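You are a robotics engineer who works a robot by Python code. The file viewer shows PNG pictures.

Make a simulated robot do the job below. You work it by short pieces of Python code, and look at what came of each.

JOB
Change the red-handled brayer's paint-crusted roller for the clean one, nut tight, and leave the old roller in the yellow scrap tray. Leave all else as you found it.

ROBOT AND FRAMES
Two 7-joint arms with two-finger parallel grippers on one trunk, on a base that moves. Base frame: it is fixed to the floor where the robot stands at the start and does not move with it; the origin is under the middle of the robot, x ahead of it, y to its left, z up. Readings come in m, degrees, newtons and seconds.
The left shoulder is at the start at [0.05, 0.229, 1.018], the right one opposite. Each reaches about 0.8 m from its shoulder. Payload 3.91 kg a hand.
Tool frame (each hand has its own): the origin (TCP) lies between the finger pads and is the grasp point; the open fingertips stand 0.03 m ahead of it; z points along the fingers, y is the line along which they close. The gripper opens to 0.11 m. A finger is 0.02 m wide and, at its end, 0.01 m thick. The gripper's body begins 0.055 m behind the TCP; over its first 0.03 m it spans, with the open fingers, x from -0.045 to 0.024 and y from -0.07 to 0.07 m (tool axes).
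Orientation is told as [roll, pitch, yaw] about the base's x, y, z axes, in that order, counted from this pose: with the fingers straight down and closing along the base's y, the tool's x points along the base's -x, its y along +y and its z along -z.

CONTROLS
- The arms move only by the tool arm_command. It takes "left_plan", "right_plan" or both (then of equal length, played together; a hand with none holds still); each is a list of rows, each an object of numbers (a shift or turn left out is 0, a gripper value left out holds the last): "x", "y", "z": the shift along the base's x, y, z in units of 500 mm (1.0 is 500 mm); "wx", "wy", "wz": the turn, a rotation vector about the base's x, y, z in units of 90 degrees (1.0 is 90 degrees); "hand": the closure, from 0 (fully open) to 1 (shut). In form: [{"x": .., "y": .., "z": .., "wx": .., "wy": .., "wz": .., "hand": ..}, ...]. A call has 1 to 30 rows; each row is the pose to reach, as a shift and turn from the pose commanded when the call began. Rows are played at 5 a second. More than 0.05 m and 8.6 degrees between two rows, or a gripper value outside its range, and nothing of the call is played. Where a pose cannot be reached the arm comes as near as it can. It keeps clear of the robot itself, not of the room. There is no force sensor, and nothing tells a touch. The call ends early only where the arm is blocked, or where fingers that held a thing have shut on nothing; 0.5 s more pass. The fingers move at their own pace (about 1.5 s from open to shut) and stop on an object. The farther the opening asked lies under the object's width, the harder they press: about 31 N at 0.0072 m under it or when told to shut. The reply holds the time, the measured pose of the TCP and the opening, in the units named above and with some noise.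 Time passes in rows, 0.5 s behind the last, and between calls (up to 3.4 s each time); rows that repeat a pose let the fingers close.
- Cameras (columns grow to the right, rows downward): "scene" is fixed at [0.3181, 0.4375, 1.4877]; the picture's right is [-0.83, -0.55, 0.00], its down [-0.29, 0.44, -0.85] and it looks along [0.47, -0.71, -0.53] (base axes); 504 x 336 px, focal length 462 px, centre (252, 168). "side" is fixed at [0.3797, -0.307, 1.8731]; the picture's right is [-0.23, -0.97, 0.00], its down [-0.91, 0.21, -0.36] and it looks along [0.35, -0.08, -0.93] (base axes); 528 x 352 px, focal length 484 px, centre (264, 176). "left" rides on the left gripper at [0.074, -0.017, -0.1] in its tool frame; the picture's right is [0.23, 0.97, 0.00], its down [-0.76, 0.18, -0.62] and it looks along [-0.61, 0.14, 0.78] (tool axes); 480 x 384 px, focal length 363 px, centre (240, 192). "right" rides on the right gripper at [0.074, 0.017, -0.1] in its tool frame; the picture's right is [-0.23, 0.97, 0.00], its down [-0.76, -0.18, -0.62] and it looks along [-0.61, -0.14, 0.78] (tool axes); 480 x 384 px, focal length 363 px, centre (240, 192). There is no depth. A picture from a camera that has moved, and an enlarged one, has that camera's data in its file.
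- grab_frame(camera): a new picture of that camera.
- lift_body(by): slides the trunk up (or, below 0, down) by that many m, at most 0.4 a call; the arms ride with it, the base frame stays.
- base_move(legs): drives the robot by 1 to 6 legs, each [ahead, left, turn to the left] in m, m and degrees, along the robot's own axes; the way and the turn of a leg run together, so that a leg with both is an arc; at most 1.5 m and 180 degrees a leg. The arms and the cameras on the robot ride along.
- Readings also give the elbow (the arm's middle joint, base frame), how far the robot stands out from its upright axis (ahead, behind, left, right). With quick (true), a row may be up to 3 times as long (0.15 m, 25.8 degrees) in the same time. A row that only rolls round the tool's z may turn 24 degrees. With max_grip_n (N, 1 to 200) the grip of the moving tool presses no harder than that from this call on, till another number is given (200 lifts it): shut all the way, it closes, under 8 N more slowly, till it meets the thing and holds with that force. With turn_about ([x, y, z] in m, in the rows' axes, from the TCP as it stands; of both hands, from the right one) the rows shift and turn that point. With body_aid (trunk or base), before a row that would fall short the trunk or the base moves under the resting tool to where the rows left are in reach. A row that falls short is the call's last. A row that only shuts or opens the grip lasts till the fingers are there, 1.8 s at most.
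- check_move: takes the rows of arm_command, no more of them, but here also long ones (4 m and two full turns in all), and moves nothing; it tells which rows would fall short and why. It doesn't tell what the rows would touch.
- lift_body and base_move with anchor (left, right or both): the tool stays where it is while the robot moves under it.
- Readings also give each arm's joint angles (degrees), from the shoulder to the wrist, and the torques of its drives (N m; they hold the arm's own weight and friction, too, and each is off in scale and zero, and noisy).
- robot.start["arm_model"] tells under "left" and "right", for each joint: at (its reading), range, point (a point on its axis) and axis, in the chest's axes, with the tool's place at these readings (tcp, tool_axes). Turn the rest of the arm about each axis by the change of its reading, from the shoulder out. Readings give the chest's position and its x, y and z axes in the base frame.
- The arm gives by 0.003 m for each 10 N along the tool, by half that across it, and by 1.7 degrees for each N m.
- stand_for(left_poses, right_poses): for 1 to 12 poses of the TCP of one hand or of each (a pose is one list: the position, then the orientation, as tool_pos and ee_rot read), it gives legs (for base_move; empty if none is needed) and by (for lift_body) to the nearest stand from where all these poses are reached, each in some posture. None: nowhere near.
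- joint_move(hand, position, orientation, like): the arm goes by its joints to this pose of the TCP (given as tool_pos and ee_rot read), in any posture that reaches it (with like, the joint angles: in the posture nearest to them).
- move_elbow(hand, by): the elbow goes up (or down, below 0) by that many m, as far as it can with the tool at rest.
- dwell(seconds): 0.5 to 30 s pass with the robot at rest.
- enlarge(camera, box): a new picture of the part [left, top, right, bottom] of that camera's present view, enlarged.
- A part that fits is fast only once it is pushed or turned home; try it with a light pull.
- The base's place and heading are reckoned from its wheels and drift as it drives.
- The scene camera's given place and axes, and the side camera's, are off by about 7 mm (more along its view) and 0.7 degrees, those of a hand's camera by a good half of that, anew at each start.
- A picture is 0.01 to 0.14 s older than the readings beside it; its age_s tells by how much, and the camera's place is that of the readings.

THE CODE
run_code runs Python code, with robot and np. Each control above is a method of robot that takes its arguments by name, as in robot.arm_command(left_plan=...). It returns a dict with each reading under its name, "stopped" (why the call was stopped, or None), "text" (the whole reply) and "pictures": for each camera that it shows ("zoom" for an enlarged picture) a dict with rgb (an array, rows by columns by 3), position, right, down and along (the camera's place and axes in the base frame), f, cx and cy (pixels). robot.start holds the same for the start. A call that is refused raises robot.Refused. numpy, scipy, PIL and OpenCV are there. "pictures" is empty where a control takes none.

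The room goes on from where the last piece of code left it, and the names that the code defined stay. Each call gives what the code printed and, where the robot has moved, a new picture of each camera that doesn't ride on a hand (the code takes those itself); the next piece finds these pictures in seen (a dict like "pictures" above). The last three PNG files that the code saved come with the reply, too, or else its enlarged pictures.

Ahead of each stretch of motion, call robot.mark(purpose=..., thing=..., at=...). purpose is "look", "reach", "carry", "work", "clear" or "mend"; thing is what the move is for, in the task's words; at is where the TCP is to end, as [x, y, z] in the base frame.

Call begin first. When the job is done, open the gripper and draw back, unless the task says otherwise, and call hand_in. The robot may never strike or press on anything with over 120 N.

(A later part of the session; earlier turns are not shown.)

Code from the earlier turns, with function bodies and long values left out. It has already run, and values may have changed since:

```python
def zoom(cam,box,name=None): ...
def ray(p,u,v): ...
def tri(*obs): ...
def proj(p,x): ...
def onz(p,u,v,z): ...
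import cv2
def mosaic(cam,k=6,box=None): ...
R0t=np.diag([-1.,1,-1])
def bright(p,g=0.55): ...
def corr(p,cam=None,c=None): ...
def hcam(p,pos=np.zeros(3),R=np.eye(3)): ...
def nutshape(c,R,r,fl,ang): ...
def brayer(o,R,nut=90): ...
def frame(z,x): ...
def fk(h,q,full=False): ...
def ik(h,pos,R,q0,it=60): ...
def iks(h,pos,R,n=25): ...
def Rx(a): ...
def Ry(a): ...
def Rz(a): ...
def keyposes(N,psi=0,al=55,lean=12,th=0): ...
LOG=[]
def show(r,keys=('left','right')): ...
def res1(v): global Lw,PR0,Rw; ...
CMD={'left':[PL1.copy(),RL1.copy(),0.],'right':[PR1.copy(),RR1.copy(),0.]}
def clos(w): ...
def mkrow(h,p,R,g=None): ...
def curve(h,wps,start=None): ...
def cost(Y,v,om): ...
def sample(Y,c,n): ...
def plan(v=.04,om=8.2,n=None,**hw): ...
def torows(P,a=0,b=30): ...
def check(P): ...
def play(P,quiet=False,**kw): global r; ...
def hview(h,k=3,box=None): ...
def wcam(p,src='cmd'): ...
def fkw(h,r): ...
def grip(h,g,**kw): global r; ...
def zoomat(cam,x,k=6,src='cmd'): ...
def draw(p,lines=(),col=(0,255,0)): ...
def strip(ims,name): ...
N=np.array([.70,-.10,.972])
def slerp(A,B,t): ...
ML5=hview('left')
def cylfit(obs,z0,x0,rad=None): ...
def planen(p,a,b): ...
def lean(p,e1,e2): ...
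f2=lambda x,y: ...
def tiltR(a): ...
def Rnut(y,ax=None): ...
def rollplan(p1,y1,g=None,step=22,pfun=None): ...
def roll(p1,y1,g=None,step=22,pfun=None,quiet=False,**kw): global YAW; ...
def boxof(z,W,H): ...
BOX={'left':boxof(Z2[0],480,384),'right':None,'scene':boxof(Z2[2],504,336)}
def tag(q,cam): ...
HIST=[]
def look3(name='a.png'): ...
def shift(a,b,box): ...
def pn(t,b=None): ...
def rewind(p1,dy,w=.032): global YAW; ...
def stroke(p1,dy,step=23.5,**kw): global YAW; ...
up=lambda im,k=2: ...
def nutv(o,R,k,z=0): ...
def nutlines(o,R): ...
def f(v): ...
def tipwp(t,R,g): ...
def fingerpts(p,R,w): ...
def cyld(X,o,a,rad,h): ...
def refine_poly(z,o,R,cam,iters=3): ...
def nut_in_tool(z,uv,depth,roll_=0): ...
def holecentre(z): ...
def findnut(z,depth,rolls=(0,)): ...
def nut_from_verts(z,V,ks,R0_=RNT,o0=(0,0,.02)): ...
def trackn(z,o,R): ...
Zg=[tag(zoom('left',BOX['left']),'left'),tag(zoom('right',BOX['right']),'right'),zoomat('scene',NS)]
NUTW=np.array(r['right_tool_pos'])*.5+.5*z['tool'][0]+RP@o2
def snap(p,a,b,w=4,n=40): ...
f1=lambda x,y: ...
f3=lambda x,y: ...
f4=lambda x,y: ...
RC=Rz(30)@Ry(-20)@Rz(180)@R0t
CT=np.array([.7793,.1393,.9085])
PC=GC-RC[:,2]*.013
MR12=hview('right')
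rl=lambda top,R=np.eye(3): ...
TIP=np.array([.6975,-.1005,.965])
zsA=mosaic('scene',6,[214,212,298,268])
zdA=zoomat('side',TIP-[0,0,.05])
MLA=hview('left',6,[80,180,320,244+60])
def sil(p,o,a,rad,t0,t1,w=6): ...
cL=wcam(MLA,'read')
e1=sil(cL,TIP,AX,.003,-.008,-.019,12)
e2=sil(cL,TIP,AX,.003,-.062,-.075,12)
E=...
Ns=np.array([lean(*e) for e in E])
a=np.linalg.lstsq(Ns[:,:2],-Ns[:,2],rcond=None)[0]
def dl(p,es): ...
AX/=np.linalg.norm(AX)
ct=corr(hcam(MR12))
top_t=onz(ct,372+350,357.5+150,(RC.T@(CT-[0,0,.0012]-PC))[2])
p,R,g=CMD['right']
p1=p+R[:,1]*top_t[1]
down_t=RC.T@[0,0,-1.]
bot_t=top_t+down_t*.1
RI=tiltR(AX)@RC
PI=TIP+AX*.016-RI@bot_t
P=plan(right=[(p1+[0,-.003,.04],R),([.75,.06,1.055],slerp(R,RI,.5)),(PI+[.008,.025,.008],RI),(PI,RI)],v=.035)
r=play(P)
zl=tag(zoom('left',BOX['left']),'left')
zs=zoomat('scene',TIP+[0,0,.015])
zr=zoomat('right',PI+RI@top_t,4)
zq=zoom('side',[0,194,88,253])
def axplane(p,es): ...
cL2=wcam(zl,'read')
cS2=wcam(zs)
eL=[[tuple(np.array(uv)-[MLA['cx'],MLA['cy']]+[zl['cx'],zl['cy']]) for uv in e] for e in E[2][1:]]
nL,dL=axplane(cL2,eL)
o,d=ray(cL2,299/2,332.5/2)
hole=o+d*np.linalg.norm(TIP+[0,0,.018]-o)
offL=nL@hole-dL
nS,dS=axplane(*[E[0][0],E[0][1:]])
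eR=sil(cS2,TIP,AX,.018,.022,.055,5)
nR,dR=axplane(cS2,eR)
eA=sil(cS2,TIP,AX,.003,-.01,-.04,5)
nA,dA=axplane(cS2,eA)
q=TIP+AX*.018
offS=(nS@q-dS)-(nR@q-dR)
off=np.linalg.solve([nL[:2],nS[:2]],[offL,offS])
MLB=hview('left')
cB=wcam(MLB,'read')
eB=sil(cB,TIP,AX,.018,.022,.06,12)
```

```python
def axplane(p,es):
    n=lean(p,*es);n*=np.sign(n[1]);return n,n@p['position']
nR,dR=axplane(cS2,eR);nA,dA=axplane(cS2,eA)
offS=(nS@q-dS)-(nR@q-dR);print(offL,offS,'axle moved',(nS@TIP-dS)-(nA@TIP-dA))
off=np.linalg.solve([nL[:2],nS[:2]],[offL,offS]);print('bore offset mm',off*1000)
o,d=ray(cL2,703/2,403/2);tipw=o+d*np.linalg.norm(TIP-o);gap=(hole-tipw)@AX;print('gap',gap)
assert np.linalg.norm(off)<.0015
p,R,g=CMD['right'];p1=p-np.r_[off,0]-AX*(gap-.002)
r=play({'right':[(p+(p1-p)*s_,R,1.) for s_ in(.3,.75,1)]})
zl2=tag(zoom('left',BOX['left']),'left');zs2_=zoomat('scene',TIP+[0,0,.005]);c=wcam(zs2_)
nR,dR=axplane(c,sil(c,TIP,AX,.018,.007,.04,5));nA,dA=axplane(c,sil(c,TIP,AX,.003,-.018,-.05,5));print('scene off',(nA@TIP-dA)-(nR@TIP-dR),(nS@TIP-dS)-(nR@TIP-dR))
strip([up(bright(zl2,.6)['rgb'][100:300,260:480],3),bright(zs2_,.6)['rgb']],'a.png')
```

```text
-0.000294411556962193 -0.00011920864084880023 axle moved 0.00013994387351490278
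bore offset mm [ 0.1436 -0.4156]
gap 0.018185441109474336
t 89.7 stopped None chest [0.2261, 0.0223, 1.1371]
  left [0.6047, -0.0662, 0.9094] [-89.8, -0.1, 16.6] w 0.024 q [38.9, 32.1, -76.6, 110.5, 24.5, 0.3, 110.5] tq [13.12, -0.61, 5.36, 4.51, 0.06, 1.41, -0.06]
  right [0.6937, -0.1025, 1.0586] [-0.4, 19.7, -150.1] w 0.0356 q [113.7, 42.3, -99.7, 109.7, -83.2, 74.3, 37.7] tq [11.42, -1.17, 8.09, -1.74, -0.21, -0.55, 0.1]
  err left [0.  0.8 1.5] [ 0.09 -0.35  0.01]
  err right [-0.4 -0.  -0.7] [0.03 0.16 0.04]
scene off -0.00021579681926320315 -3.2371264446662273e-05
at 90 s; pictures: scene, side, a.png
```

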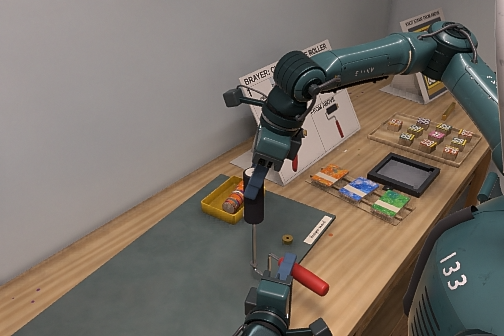

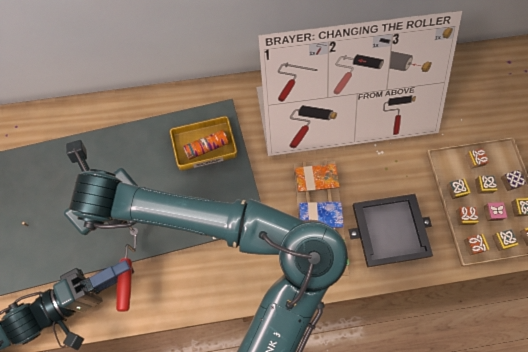

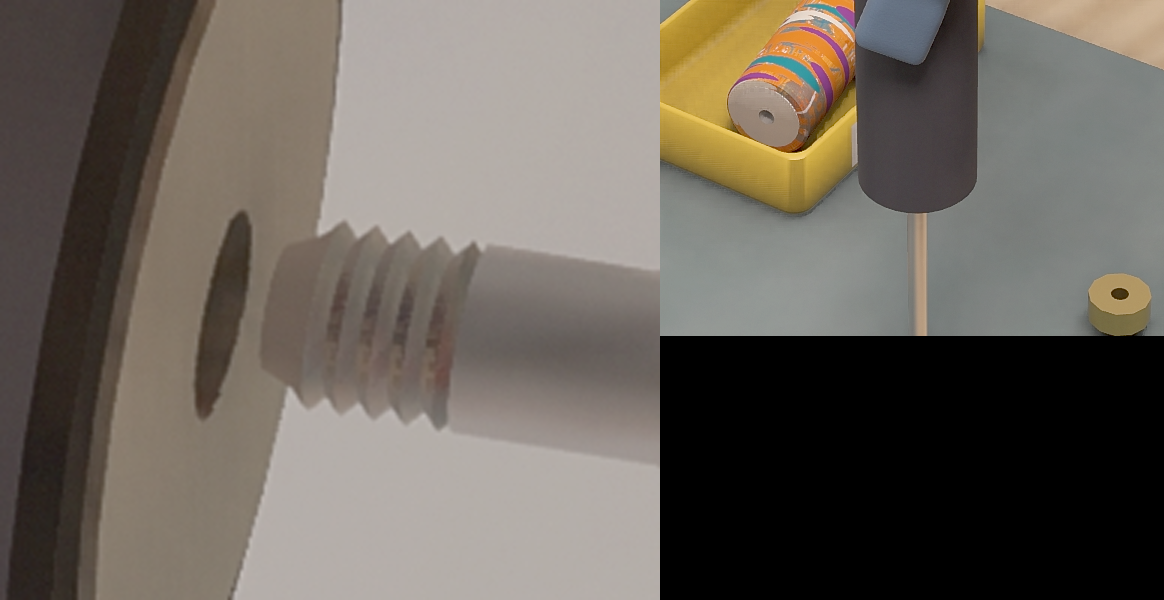

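```python
p,R,g=CMD['right'];PT0=p+[.00025,-.00035,0]-AX*.0018
robot.mark(purpose='work',thing='clean roller',at=(PT0-AX*.106).tolist())
r=play({'right':[(PT0-AX*d,R,1.) for d in(0,.002,.005,.008)]})
zl3=tag(zoom('left',BOX['left']),'left');MLC=hview('left')
strip([bright(zl3,.6)['rgb'],bright(MLC,.7)['rgb'][480:860,250:1100]],'a.png');print(shift(MLB,MLC,[680,590,850,670]))
```

```text
t 91.0 stopped None chest [0.2261, 0.0223, 1.1371]
  left [0.6028, -0.0658, 0.9091] [-89.4, 0.2, 16.8] w 0.024 q [39.2, 32.2, -76.7, 110.6, 24.7, 0.0, 110.7] tq [14.44, -0.27, 6.06, 5.01, 0.04, 1.68, -0.13]
  right [0.6948, -0.1034, 1.0522] [-0.3, 19.9, -150.2] w 0.0356 q [112.8, 42.6, -100.2, 110.1, -84.4, 73.4, 37.9] tq [11.09, -0.97, 7.26, -1.37, -0.02, -0.27, 0.12]
  err left [-1.9  1.2  1.2] [0.39 0.05 0.2 ]
  err right [ 0.5 -0.6  2.7] [ 0.05 -0.06 -0.1 ]
[-5.97 -0.8   0.93]
at 91 s; pictures: scene, side, a.png
```

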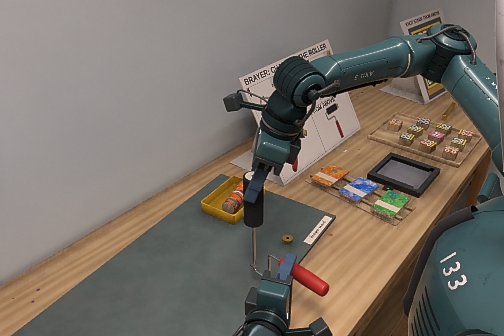

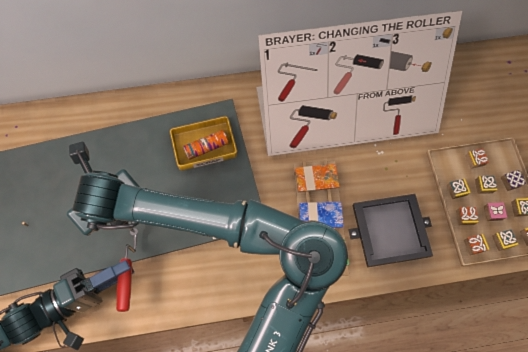

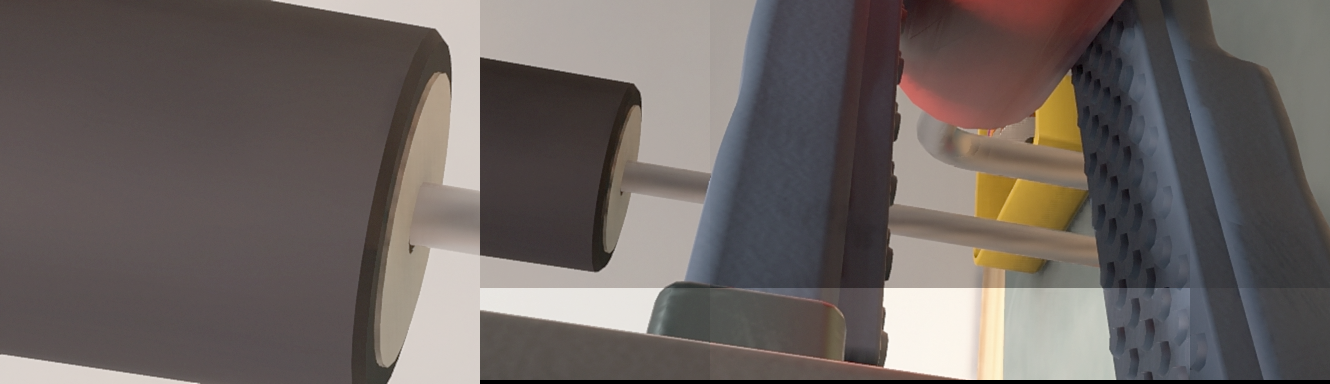

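```python
MLD=hview('left',6,[80,180,320,244+60]);cD_=wcam(MLD,'read')
print([snap(MLD,(e[0][0]+20,e[0][1]+3),(e[0][0]+110,e[0][1]+17),8) for e in E[2][1:]],[snap(MLA,(e[0][0]+20,e[0][1]+3),(e[0][0]+110,e[0][1]+17),8) for e in E[2][1:]])
zs3=zoomat('scene',TIP+[0,0,-.02],4);c=wcam(zs3)
nR,dR=axplane(c,sil(c,TIP,AX,.018,.0,.04,4));nA,dA=axplane(c,sil(c,TIP,AX,.003,-.028,-.095,4));print('roller',nR,-(nR@TIP-dR),'axle',nA,-(nA@TIP-dA),'before',-(nS@TIP-dS))
zr2=zoomat('right',CMD['right'][0]+RI@top_t,4);print(zr2['cx'],zr['cx'],zr2['cy'],zr['cy'],shift(zr,zr2,[60,10,420,360]),zr2['tool'][0]-CMD['right'][0],fkw('right',r)[0]-CMD['right'][0],fkw('right',LOG[-2])[0]-p)
strip([up(bright(MLD,.6)['rgb'][140:320,230:430],3),bright(zs3,.7)['rgb']],'a.png')
```

```text
[[(np.float64(362.2575482391257), np.float64(207.42222827743572)), (np.float64(452.16166102891526), np.float64(222.03864605736))], [(np.float64(350.3958086361421), np.float64(270.0205884176778)), (np.float64(440.32416898325255), np.float64(284.48112904339644))]] [[(np.float64(362.29304765464974), np.float64(207.19401774906686)), (np.float64(452.181020944392), np.float64(221.9141894578667))], [(np.float64(350.41995907389355), np.float64(269.86533560356133)), (np.float64(440.37342837689357), np.float64(284.1644615128467))]]
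roller [0.8213 0.5706 0.0008] -4.272915500114216e-05 axle [0.8222 0.5692 0.0012] -0.0009686524481865577 before -0.000727113603815388
224.0 224.0 288.0 288.0 [-0.01 -0.01  1.  ] [ 0.001  -0.0015  0.0009] [0.0014 0.0004 0.0025] [0.0003 0.0013 0.0013]
at 91 s; pictures: a.png
```

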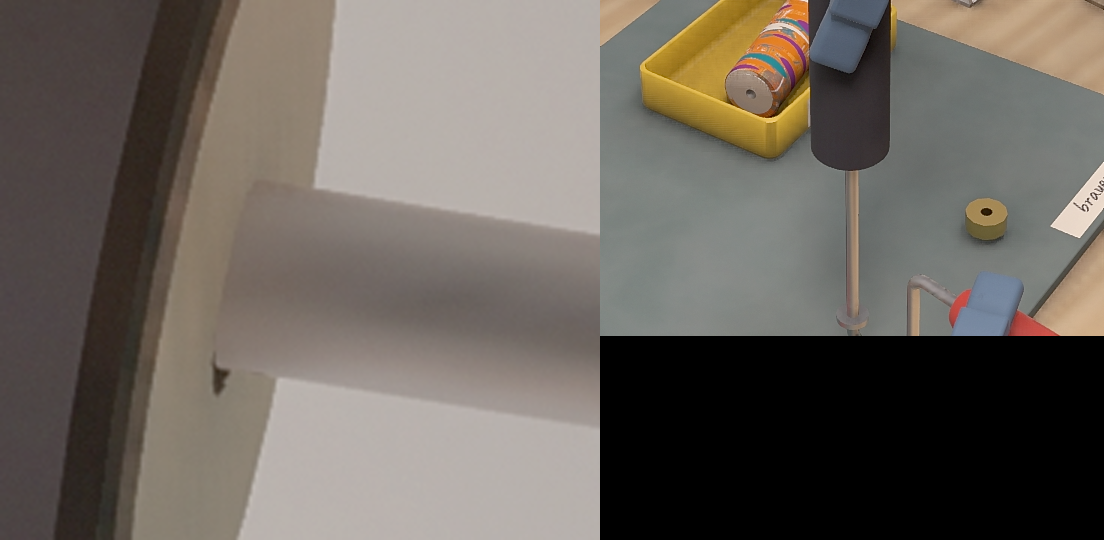

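```python
PT0=PT0+[-.001,.0001,0]
r=play({'right':[(PT0-AX*d,R,1.) for d in(.010,.016,.025,.034,.04)]})
def rollercheck(d):
    global zs3,MLE
    zs3=zoomat('scene',TIP+[0,0,-.04],4);c=wcam(zs3)
    nR,dR=axplane(c,sil(c,TIP,AX,.018,-d+.006,-d+.045,4));print('scene roller',nR,-(nR@TIP-dR))
    if d<.07: nA,dA=axplane(c,sil(c,TIP,AX,.003,-d-.018,-.098,4));print('axle',nA,-(nA@TIP-dA), 'at mouth',-(nR@(TIP-AX*d)-dR),-(nA@(TIP-AX*d)-dA))
    MLE=hview('left');strip([bright(zs3,.7)['rgb'],bright(MLE,.7)['rgb'][480:860,250:1100]],'a.png')
rollercheck(.04)
```

```text
t 92.4 stopped None chest [0.2262, 0.0223, 1.1371]
  left [0.6028, -0.0658, 0.9096] [-89.6, 0.0, 16.6] w 0.0241 q [39.0, 32.2, -76.6, 110.6, 24.5, 0.2, 110.5] tq [14.21, -0.75, 5.68, 4.32, 0.13, 1.41, 0.01]
  right [0.6951, -0.1043, 1.0172] [-0.3, 19.8, -150.1] w 0.0356 q [109.4, 43.0, -102.1, 111.8, -88.7, 70.3, 39.5] tq [11.12, -0.68, 7.93, -1.51, 0.11, -0.42, 0.07]
  err left [-1.9  1.2  1.7] [ 0.25 -0.2   0.01]
  err right [ 1.9 -1.7 -0.3] [-0.    0.03  0.  ]
scene roller [ 0.8191  0.5736 -0.0044] -0.0003473307353836219
axle [ 0.8129  0.5822 -0.0167] 0.00020398696946971606 at mouth -0.00042019137050497424 -0.0003626285389947692
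at 92 s; pictures: scene, side, a.png
```

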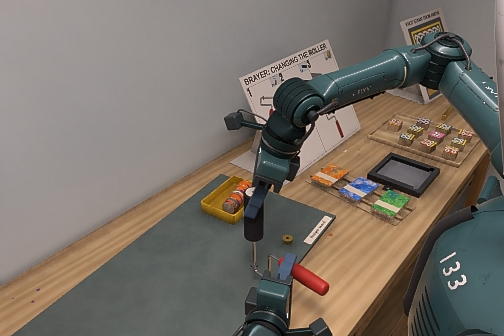

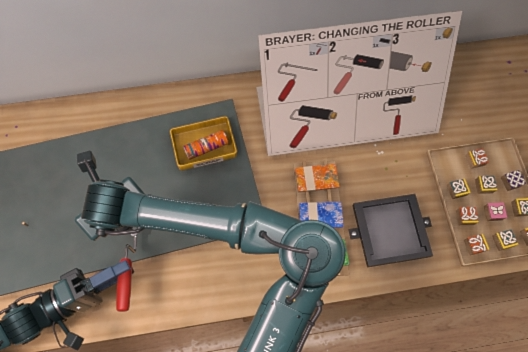

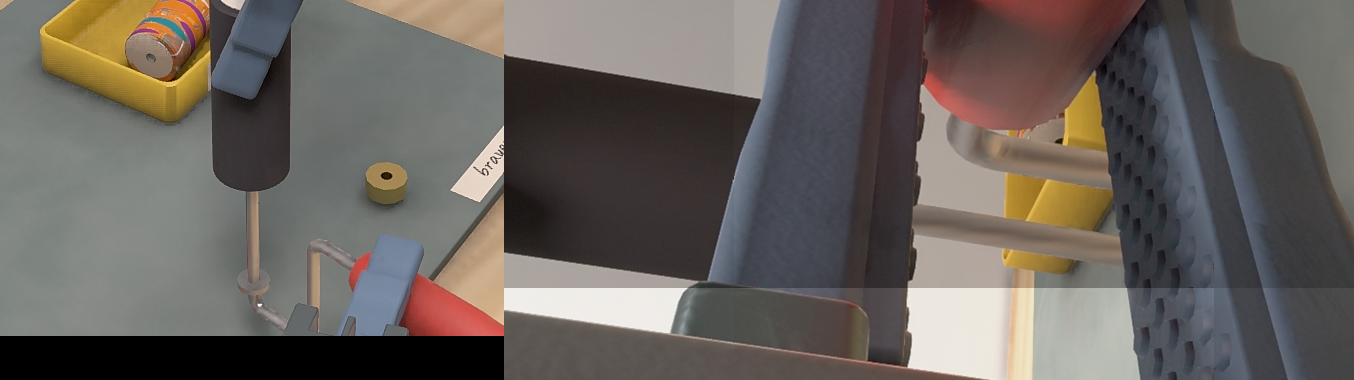

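```python
zsC=mosaic('scene',6,[214,212,298,268]);c=wcam(zsC)
eA=sil(c,TIP,AX,.003,-.058,-.094,5);nA,dA=axplane(c,eA);nR,dR=axplane(c,sil(c,TIP,AX,.018,-.035,.0,5))
print(nA,nR,[round(-(n@(TIP-AX*t)-d)*1000,2) for n,d in((nS,dS),(nA,dA),(nR,dR)) for t in(0,.04,.1)])
print('collar',shift(zsA,zsC,[212,285,268,332]))
def wirepos(M):return np.round(snap(M,(690.5,596),(693,612),9,12),1).tolist()
strip([up(bright(M,.7)['rgb'][570:680,660:780],3) for M in(ML5,MLB,MLC,MLE)],'a.png')
print(fkw('left',r)[0]-CMD['left'][0],fkw('left',LOG[-3])[0]-CMD['left'][0],fkw('right',r)[0]-CMD['right'][0])
```

```text
[ 0.8135  0.5813 -0.0155] [ 0.8199  0.5725 -0.0029] [np.float64(-0.73), np.float64(-0.64), np.float64(-0.52), np.float64(0.1), np.float64(-0.42), np.float64(-1.19), np.float64(-0.42), np.float64(-0.43), np.float64(-0.44)]
collar [1.81 4.   0.64]
[0.0006 0.0024 0.0021] [0.0002 0.0019 0.0017] [0.0021 0.0001 0.0008]
at 92 s; pictures: a.png
```

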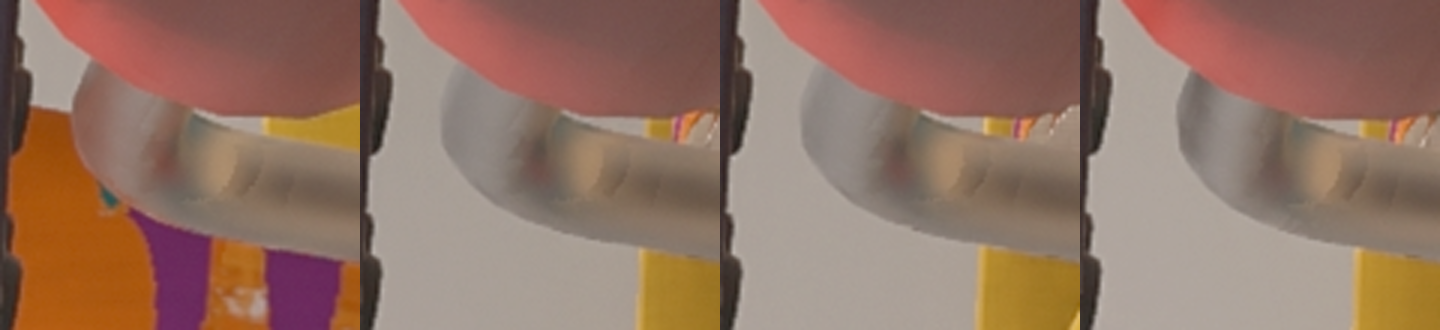

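```python
AX0=AX.copy();AX=np.array([.021,-.005,1.]);AX/=np.linalg.norm(AX)
p,R,g=CMD['right'];mouth=p+R@bot_t;dT=tiltR(AX)@tiltR(AX0).T;RI2=dT@R;p2=mouth-RI2@bot_t
L=[((p+p2)/2-AX*.003,slerp(R,RI2,.5),1.)]+[(p2-AX*d,RI2,1.) for d in(.009,.018,.028,.038,.048,.057,.062)]
r=play({'right':L})
rollercheck(.102);zl4=tag(zoom('left',BOX['left']),'left');zr3=zoomat('right',CMD['right'][0]+RI2@top_t,4)
strip([up(bright(MLE,.7)['rgb'][570:680,660:780],3),bright(zl4,.6)['rgb'],zr3['rgb']],'b.png')
```

```text
t 94.4 stopped None chest [0.2249, 0.0207, 1.1351]
  left [0.6031, -0.0658, 0.9095] [-89.6, 0.0, 16.7] w 0.0241 q [39.0, 32.2, -76.5, 110.7, 24.6, 0.0, 110.6] tq [12.38, -1.18, 5.55, 4.98, 0.02, 1.62, -0.12]
  right [0.6938, -0.1017, 0.9561] [-0.9, 19.2, -150.3] w 0.0356 q [104.0, 42.4, -106.8, 112.2, -95.3, 64.2, 41.9] tq [11.42, -0.59, 7.77, -0.74, -0.38, -0.6, 0.12]
  err left [-1.6  1.2  1.6] [ 0.25 -0.2   0.11]
  err right [0.4 0.8 0.6] [ 0.05 -0.09  0.  ]
scene roller [ 0.8152  0.5791 -0.0114] 0.00045169130289690607
at 94 s; pictures: scene, side, a.png, b.png
```

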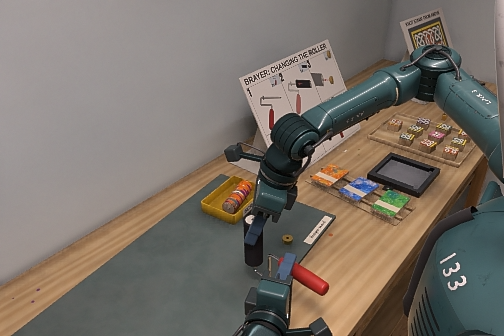

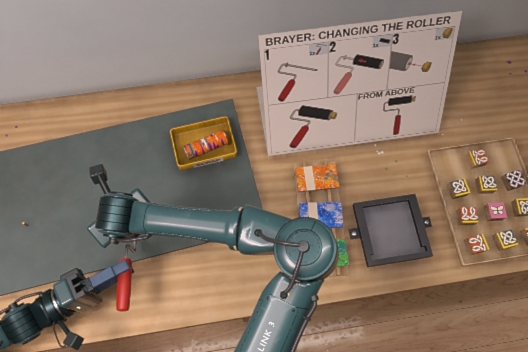

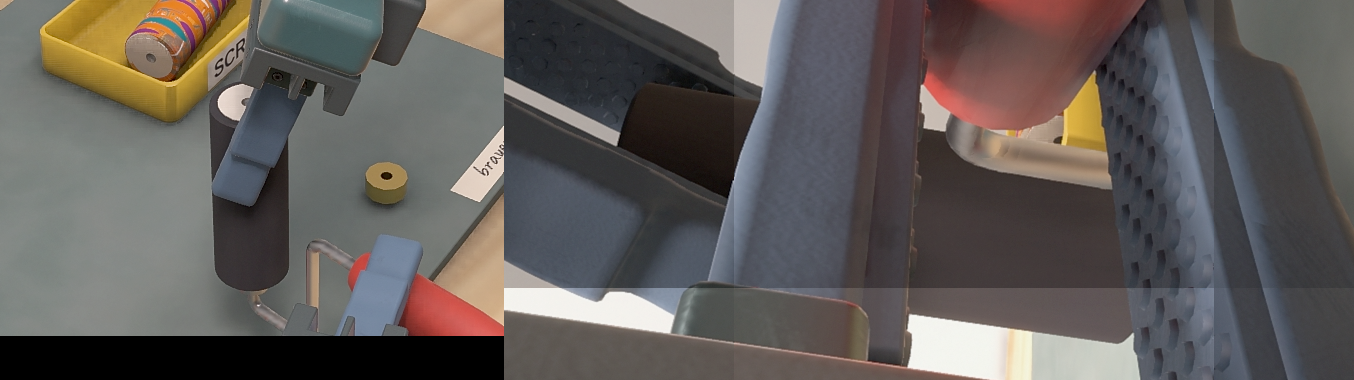

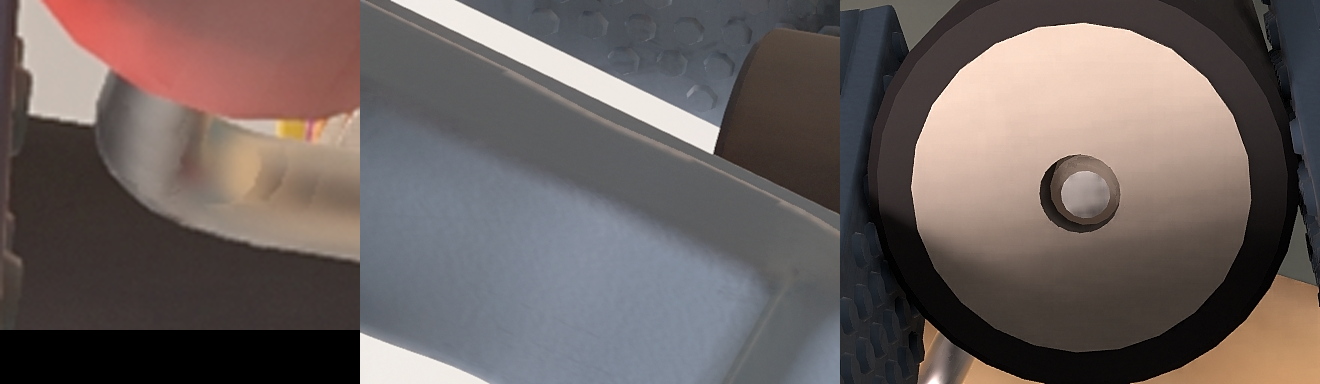

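```python
p,R,g=CMD['right']
r=play({'right':[(p-AX*d,R,1.) for d in(.003,.0055,.0068)]})
MLF=hview('left');zr4=zoomat('right',CMD['right'][0]+RI2@top_t,4)
robot.mark(purpose='clear',thing='clean roller',at=(p+AX*.05).tolist())
grip('right',clos(.056))
zl5=tag(zoom('left',[72,183,152,247]),'left');MLG=hview('left');zs5=zoomat('scene',N-[0,0,.06],4)
strip([up(bright(M,.7)['rgb'][570:680,660:780],3) for M in(MLF,MLG)]+[zr4['rgb']],'a.png');strip([bright(zl5,.6)['rgb'],up(zs5['rgb'])[:,330:730]],'b.png');print(BOX)
```

```text
t 95.3 stopped None chest [0.225, 0.0206, 1.1351]
  left [0.6031, -0.0661, 0.9093] [-89.6, 0.1, 16.6] w 0.0242 q [39.2, 32.1, -76.7, 110.6, 24.6, 0.1, 110.6] tq [13.18, -1.25, 5.59, 5.0, 0.01, 1.49, -0.11]
  right [0.6951, -0.1039, 0.95] [-1.1, 19.1, -150.4] w 0.0356 q [103.2, 42.5, -107.1, 112.2, -96.0, 63.5, 41.9] tq [11.63, -0.19, 8.04, -1.6, -0.43, -0.24, 0.01]
  err left [-1.6  0.9  1.4] [ 0.22 -0.1   0.01]
  err right [ 1.9 -1.4  1.2] [ 0.17  0.09 -0.03]
grip right 0.0556 t 95.8 None err [ 2.2 -1.6  1.2]
{'left': [62.0, 183.0, 142.0, 247.0], 'right': [209.0, 115.0, 289.0, 179.0], 'scene': [212.0, 187.0, 296.0, 243.0]}
at 96 s; pictures: scene, side, a.png, b.png
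```

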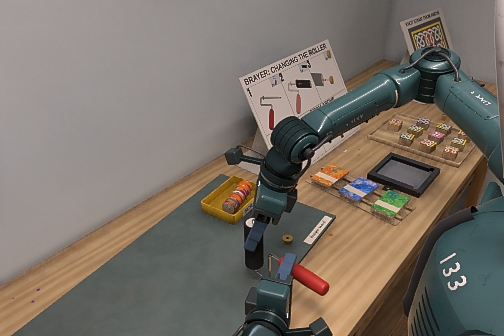

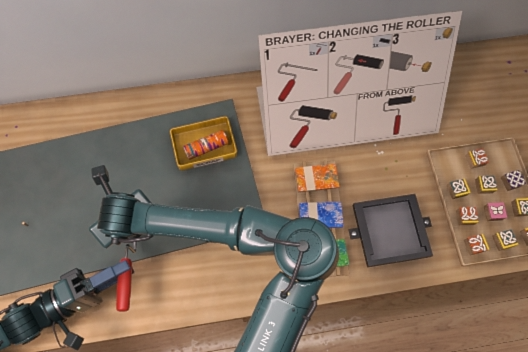

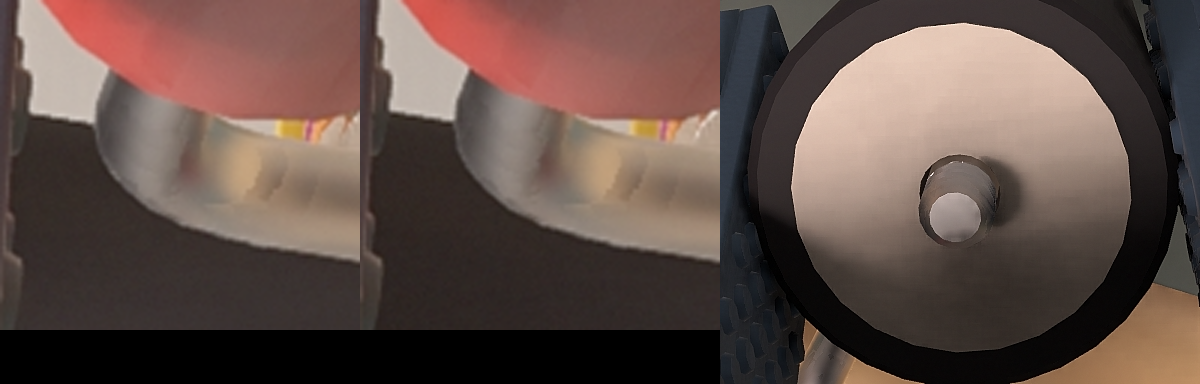

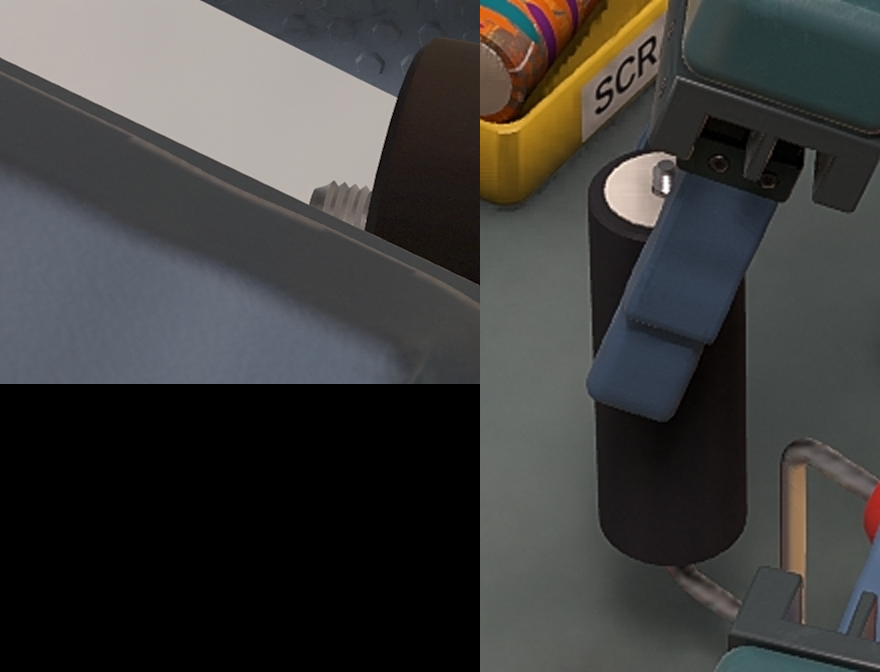

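```python
p,R,g=CMD['right'];YAW=-110.1;RK=Rz(YAW)@R0t;PK=NUTW+[0,0,.019]
P=plan(right=[(p+AX*.045,R,g),([.696,-.125,1.016],slerp(R,RK,.15),g),([.70,-.225,.96],slerp(R,RK,.7),clos(.04)),(PK+[0,0,.05],RK),(PK+[0,0,.004],RK)],v=.03)
cl_=[cyld(fingerpts(p_,R_,.11*(1-g_)),np.array([.698,-.102,.964]),np.array([0,0,1.]),.018,.1) for p_,R_,g_ in P['right']];print(np.round(cl_,3));assert min(cl_)>.007
robot.mark(purpose='reach',thing='nut',at=PK.tolist())
r=play(P)
zn=tag(zoom('right',[209,110,289,174]),'right');ot,Rt_=findnut(zn,.023)
BOX['left']=[66,183,146,247]
zlN=tag(zoom('left',BOX['left']),'left');zsN=tag(zoom('scene',BOX['scene']),'scene')
strip([bright(z,.7)['rgb'] for z in(zlN,zn,zsN)],'a.png')
```

```text
[0.008 0.008 0.018 0.02  0.022 0.046 0.071 0.086 0.095 0.098 0.099 0.102]
t 98.6 stopped None chest [0.2246, 0.0207, 1.1339]
  left [0.6029, -0.0658, 0.9094] [-89.5, 0.1, 16.7] w 0.0242 q [39.2, 32.2, -76.5, 110.9, 24.7, -0.3, 110.7] tq [13.55, -0.73, 5.81, 4.67, -0.03, 1.72, -0.15]
  right [0.7016, -0.2348, 0.8446] [0.1, -0.2, -110.2] w 0.041 q [93.9, 48.5, -113.2, 96.1, -89.7, 69.8, -22.6] tq [12.12, -0.31, 7.46, -0.2, -0.01, -0.22, 0.13]
  err left [-1.8  1.2  1.5] [ 0.32 -0.07  0.1 ]
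  err right [ 1.9  0.5 -1.6] [-0.22 -0.02 -0.1 ]
nut in tool mm [ 0.34 -0.85 23.68] rot deg [ 0.2   0.17 -0.08] (60, np.float64(0.08))
at 99 s; pictures: scene, side, a.png
```

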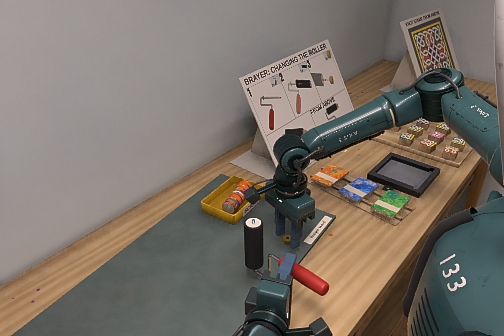

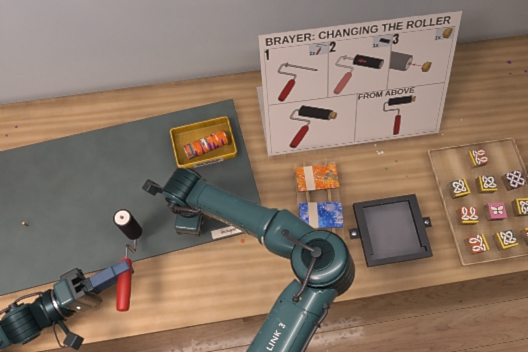

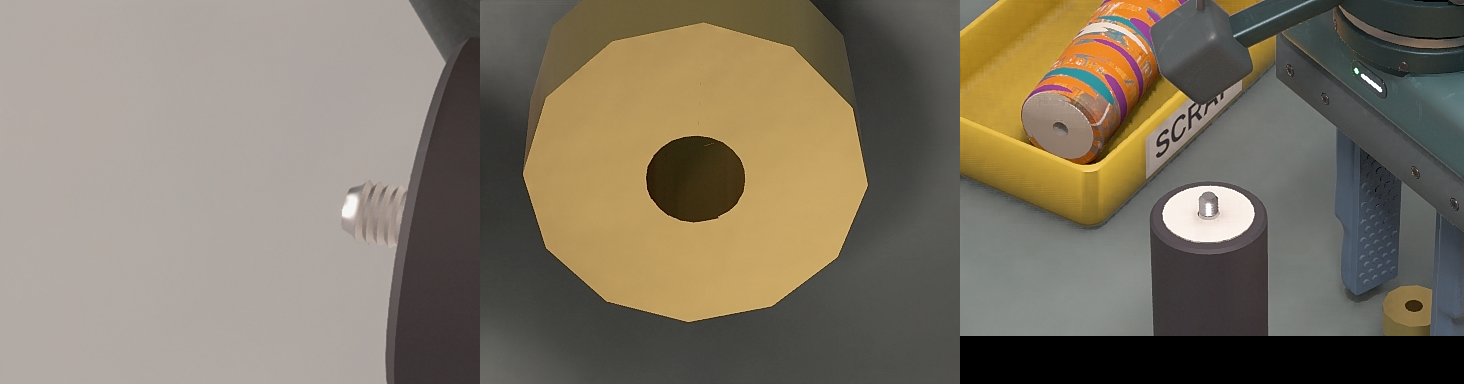

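```python
p,R,g=CMD['right'];p1=p+R@(ot-[.00015,-.0001,.019])
r=play({'right':[(p*.3+p1*.7,R,clos(.032)),(p1,R,clos(.032))]},quiet=True)
zn0=tag(zoom('right',BOX['right']),'right');ot,Rt_=findnut(zn0,.019)
if abs(ot[0]-.00015)<.0005 and abs(ot[1])<.0007:
    grip('right',1.,max_grip_n=20)
    zn=tag(zoom('right',BOX['right']),'right');ot,Rt_=findnut(zn,.019)
    strip([bright(z,.7)['rgb'] for z in(zn0,zn)],'a.png')
# axle now
zsD=mosaic('scene',6,[214,212,298,268]);zdD=zoomat('side',TIP-[0,0,.05]);MLH=hview('left')
T1=np.array([.6985,-.102,.9635]);cL=wcam(MLH,'read')
e1=sil(cL,T1,AX,.018,-.011,-.018,8);e2=sil(cL,T1,AX,.018,-.064,-.09,8)
E=[(wcam(zsD),*sil(wcam(zsD),T1,AX,.018,-.012,-.10,5)),(wcam(zdD),*sil(wcam(zdD),T1,AX,.018,-.012,-.10,6))]
Ns=np.array([lean(*e) for e in E]);a=np.linalg.solve(Ns[:,:2],-Ns[:,2]);print(Ns,np.degrees(a))
print(cylfit([(p_,uv) for p_,a_,b_ in E for uv in a_+b_],.9635,T1,.018))
print('tip now',tri((wcam(zlN),345,211),(wcam(zsN),248.5,196)),'tip after unscrewing',tri((wcam(Zg[0]),351,205),(wcam(Zg[2]),47,26)))
```

```text
nut in tool mm [ 0.71  0.7  19.16] rot deg [ 0.15  0.2  -0.06] (60, np.float64(0.03))
[[ 0.814   0.5806 -0.0141]
 [-0.4899  0.8714  0.0258]] [ 1.5724 -0.8117]
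(array([ 0.6992, -0.1024,  0.0274, -0.0141,  0.018 ]), array([-0.01, -0.03, -0.03, -0.04, -0.13, -0.14, -0.14, -0.13]))
tip now (array([ 0.6984, -0.1018,  0.9617]), [0.0001, 0.0001]) tip after unscrewing (array([ 0.6973, -0.1015,  0.9632]), [0.0002, 0.0002])
at 99 s; pictures: scene, side, 634_zoom.png, 635_zoom.png, 636_zoom.png
```

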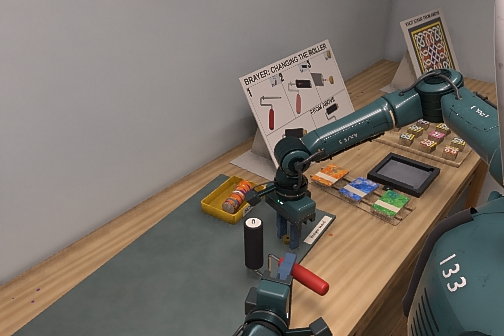

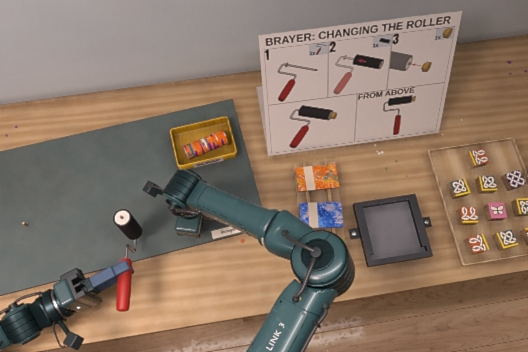

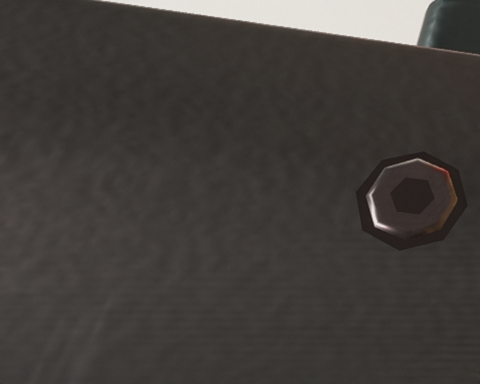

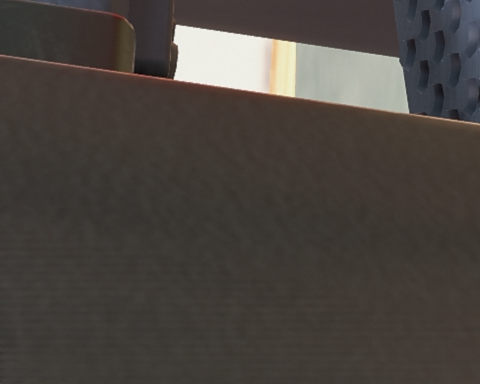

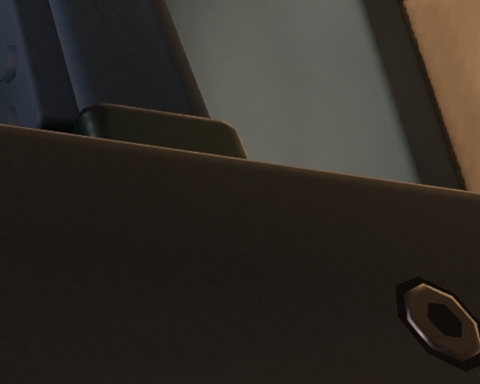

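```python
p,R,g=CMD['right'];p1=p+R@[.0005,.0004,0]
r=play({'right':[(p1,R,g),(p1,R,1.)]},max_grip_n=20)
zn=tag(zoom('right',BOX['right']),'right');ot,Rt_=findnut(zn,.019)
strip([bright(z,.7)['rgb'] for z in(zn0,zn)],'a.png')
```

```text
t 100.4 stopped None chest [0.2245, 0.0207, 1.1339]
  left [0.6029, -0.0659, 0.9095] [-89.5, 0.1, 16.7] w 0.0242 q [39.2, 32.2, -76.5, 110.9, 24.7, -0.3, 110.7] tq [13.48, -0.81, 5.8, 4.83, -0.01, 1.65, -0.17]
  right [0.7012, -0.2352, 0.8415] [0.1, -0.2, -110.2] w 0.0216 q [93.3, 48.3, -113.3, 96.0, -90.1, 69.3, -22.4] tq [11.88, -0.85, 7.51, -0.66, 0.08, -0.14, 0.06]
  err left [-1.8  1.1  1.6] [ 0.32 -0.07  0.1 ]
  err right [ 1.6 -0.7  0. ] [-0.22 -0.02 -0.1 ]
nut in tool mm [-0.13 -0.07 19.09] rot deg [ 0.16  0.08 -0.  ] (60, np.float64(0.24))
at 100 s; pictures: scene, side, a.png
```

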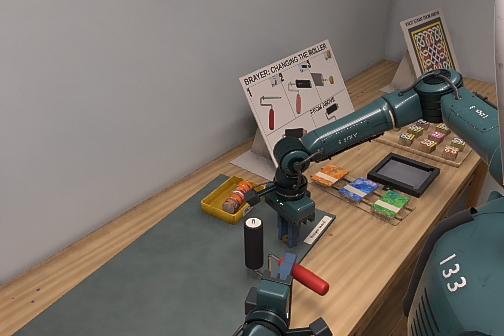

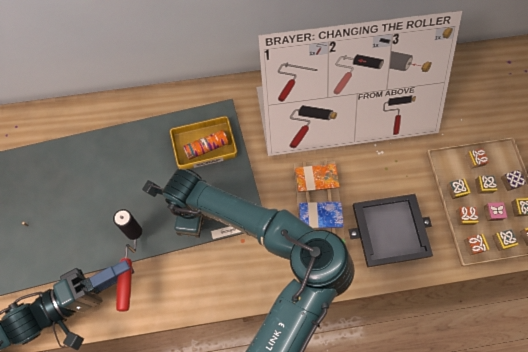

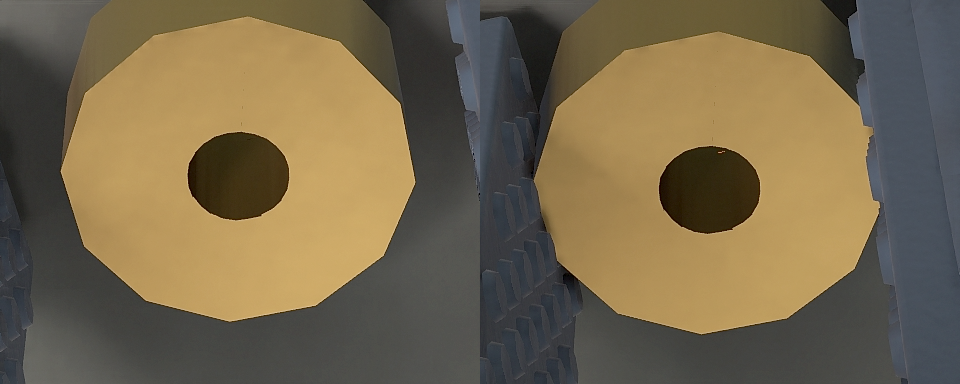

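```python
AX=np.array([.025,-.010,1.]);AX/=np.linalg.norm(AX)
PF=np.array([.6986,-.1022,.9966]);p,R,g=CMD['right']
P=plan(right=[(p+[0,0,.06],Rz(-96)@R0t),([.70,-.205,.985],Rnut(-50)),([.699,-.125,1.016],Rnut(5)),(PF+AX*.012,Rnut(25)),(PF+AX*.0025,Rnut(34.2))],v=.03,om=8.3)
print([np.round(x[0],3).tolist() for x in P['right'][-7:]])
robot.mark(purpose='carry',thing='nut',at=PF.tolist())
r=play(P);YAW=34.2
def looknut(name='a.png'):
    global ot,Rt_
    Z=[tag(zoom(c,BOX[c]),c) for c in('left','right','scene')];HIST.append(Z)
    ot,Rt_=findnut(Z[1],ot[2],(-10,-5,0,5,10,15))
    strip([up(bright(Z[0],.7)['rgb'][30:340,150:480],2),up(bright(Z[2],.7)['rgb'][110:265,175:325],4)],name);return Z
Y1=looknut()
```

```text
[[0.699, -0.148, 1.013], [0.699, -0.135, 1.015], [0.699, -0.124, 1.016], [0.699, -0.112, 1.014], [0.699, -0.103, 1.01], [0.699, -0.102, 1.004], [0.699, -0.102, 0.999]]
t 104.6 stopped None chest [0.2251, 0.0213, 1.1357]
  left [0.6029, -0.0658, 0.9094] [-89.5, 0.2, 16.7] w 0.0242 q [39.0, 32.1, -76.7, 110.5, 24.6, 0.1, 110.6] tq [13.51, -0.64, 5.81, 4.84, -0.01, 1.67, -0.17]
  right [0.7005, -0.1026, 0.9988] [1.6, 1.1, 34.4] w 0.0215 q [101.8, 32.6, -96.6, 94.1, -78.3, 89.4, -153.6] tq [12.97, -0.94, 8.06, -1.26, 0.17, -0.05, 0.12]
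  err left [-1.8  1.2  1.5] [0.29 0.02 0.1 ]
  err right [ 1.8 -0.4 -0.3] [0.13 0.38 0.18]
nut in tool mm [-0.14 -0.05 19.06] rot deg [ 0.2   0.19 -0.02] (59, np.float64(0.21))
at 105 s; pictures: scene, side, a.png
```

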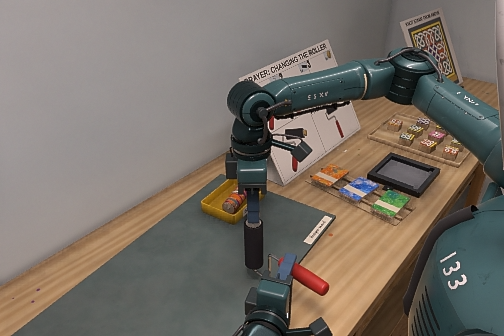

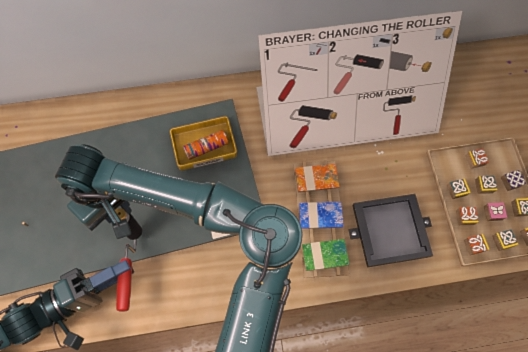

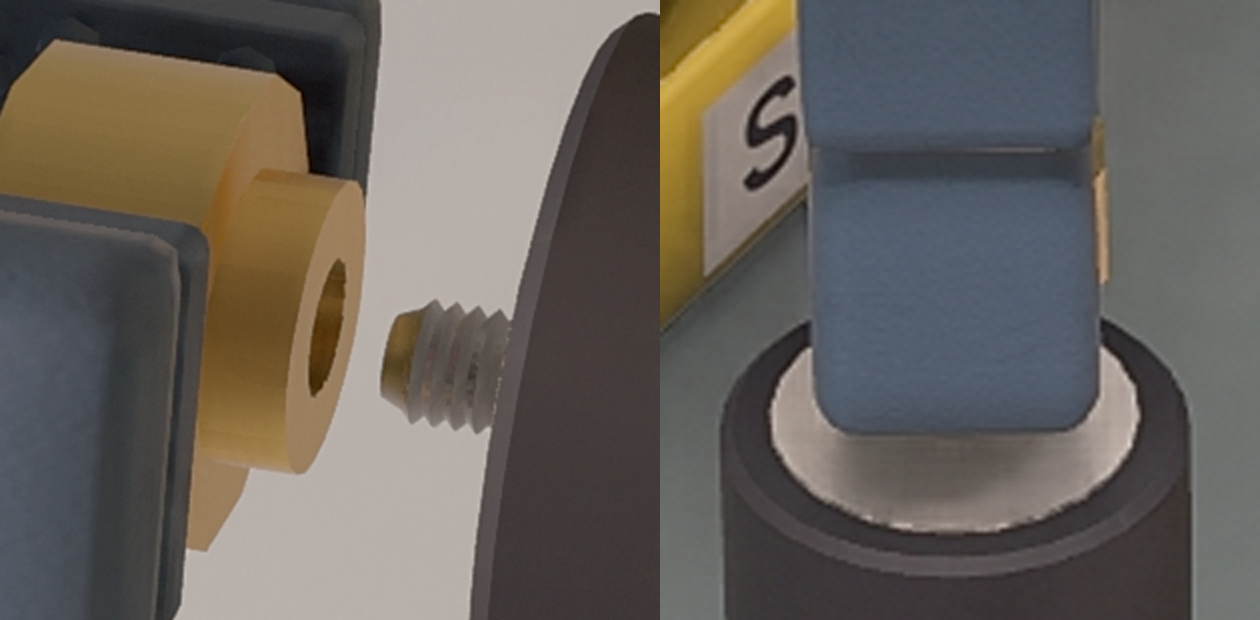

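```python
p,R,g=CMD['right'];PF=p+[.0003,.0007,0]-AX*.0028
robot.mark(purpose='work',thing='nut',at=(PF-AX*.006).tolist())
r=play({'right':[(PF+AX*.0012,R,1.),(PF-AX*.0004,R,1.),(PF-AX*.002,R,1.)]})
Y2=looknut();print('roller',shift(Y1[0],Y2[0],[420,25,478,120]))
```

```text
t 105.5 stopped None chest [0.2251, 0.0212, 1.1357]
  left [0.6029, -0.0659, 0.9094] [-89.5, 0.2, 16.7] w 0.0242 q [39.0, 32.1, -76.7, 110.5, 24.6, 0.1, 110.6] tq [14.16, -0.85, 5.62, 4.8, 0.02, 1.67, -0.13]
  right [0.6996, -0.1024, 0.9942] [1.4, 0.9, 34.3] w 0.0215 q [101.4, 32.5, -96.8, 94.2, -78.7, 89.0, -153.2] tq [12.77, 0.15, 7.63, -0.77, 0.02, -0.14, 0.06]
  err left [-1.8  1.1  1.5] [0.29 0.02 0.1 ]
  err right [ 0.8 -0.9 -0.1] [0.08 0.1  0.09]
nut in tool mm [-0.13 -0.05 19.05] rot deg [ 0.21  0.22 -0.01] (59, np.float64(0.2))
roller [ 0.11 -0.73  1.  ]
at 106 s; pictures: scene, side, a.png
```

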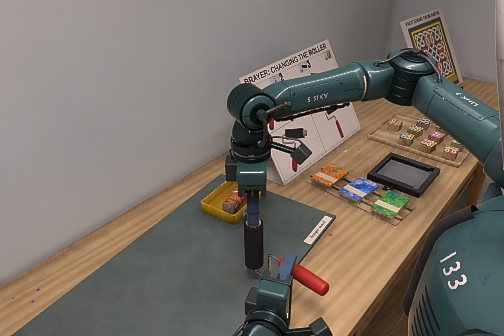

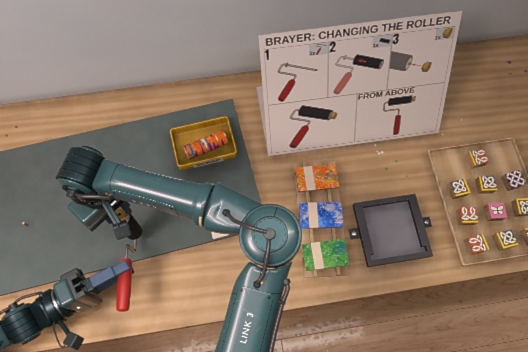

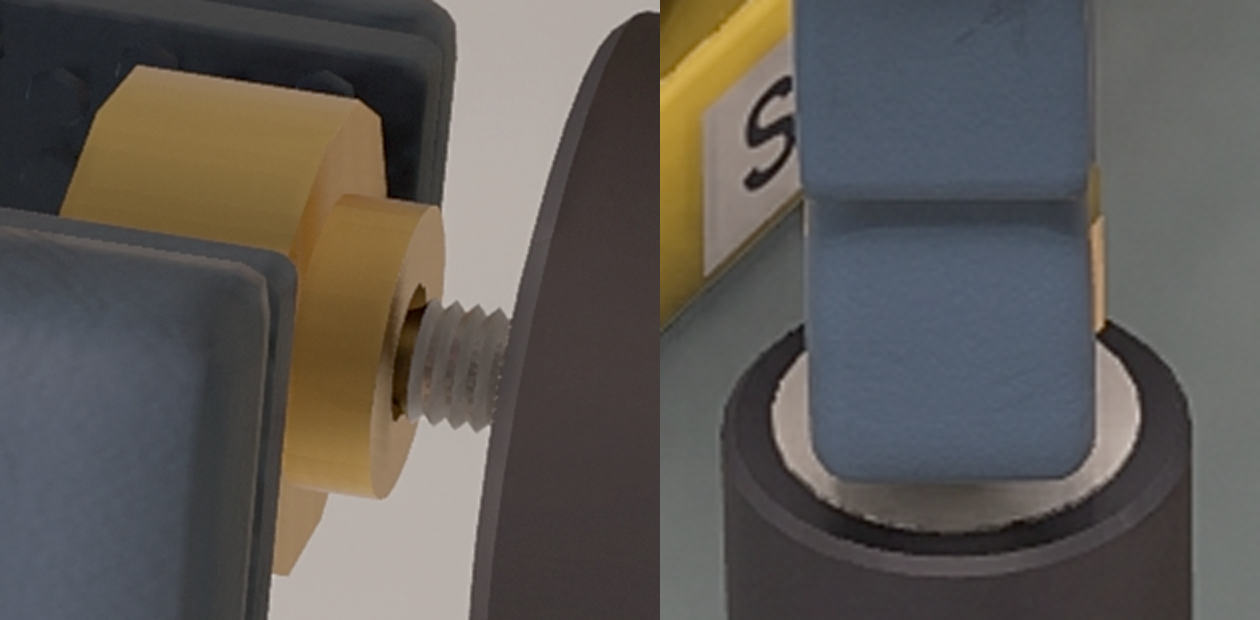

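```python
PF=PF+[.0001,.0002,0]
r=play({'right':[(PF-AX*.003,R,1.),(PF-AX*.0038,R,1.)]})
Y3=looknut();print('roller',shift(Y1[0],Y3[0],[420,25,470,110]))
```

```text
t 106.1 stopped None chest [0.2251, 0.0213, 1.1357]
  left [0.6056, -0.0643, 0.9093] [-89.5, 0.3, 16.7] w 0.0242 q [39.0, 32.1, -76.6, 110.5, 24.7, 0.1, 110.7] tq [12.78, -1.95, 5.79, 5.42, -0.09, 1.79, -0.29]
  right [0.7005, -0.102, 0.9928] [1.6, 1.1, 34.3] w 0.0215 q [101.2, 32.4, -96.8, 94.0, -78.7, 88.9, -153.4] tq [12.86, -0.75, 7.75, -1.48, -0.16, -0.13, 0.09]
  err left [0.9 2.7 1.4] [0.26 0.12 0.1 ]
  err right [ 1.6 -0.7  0.3] [0.13 0.38 0.08]
nut in tool mm [-0.11 -0.06 19.11] rot deg [ 0.08 -0.23 -0.05] (60, np.float64(0.13))
roller [-0.21 -2.32  1.  ]
at 106 s; pictures: scene, side, a.png
```

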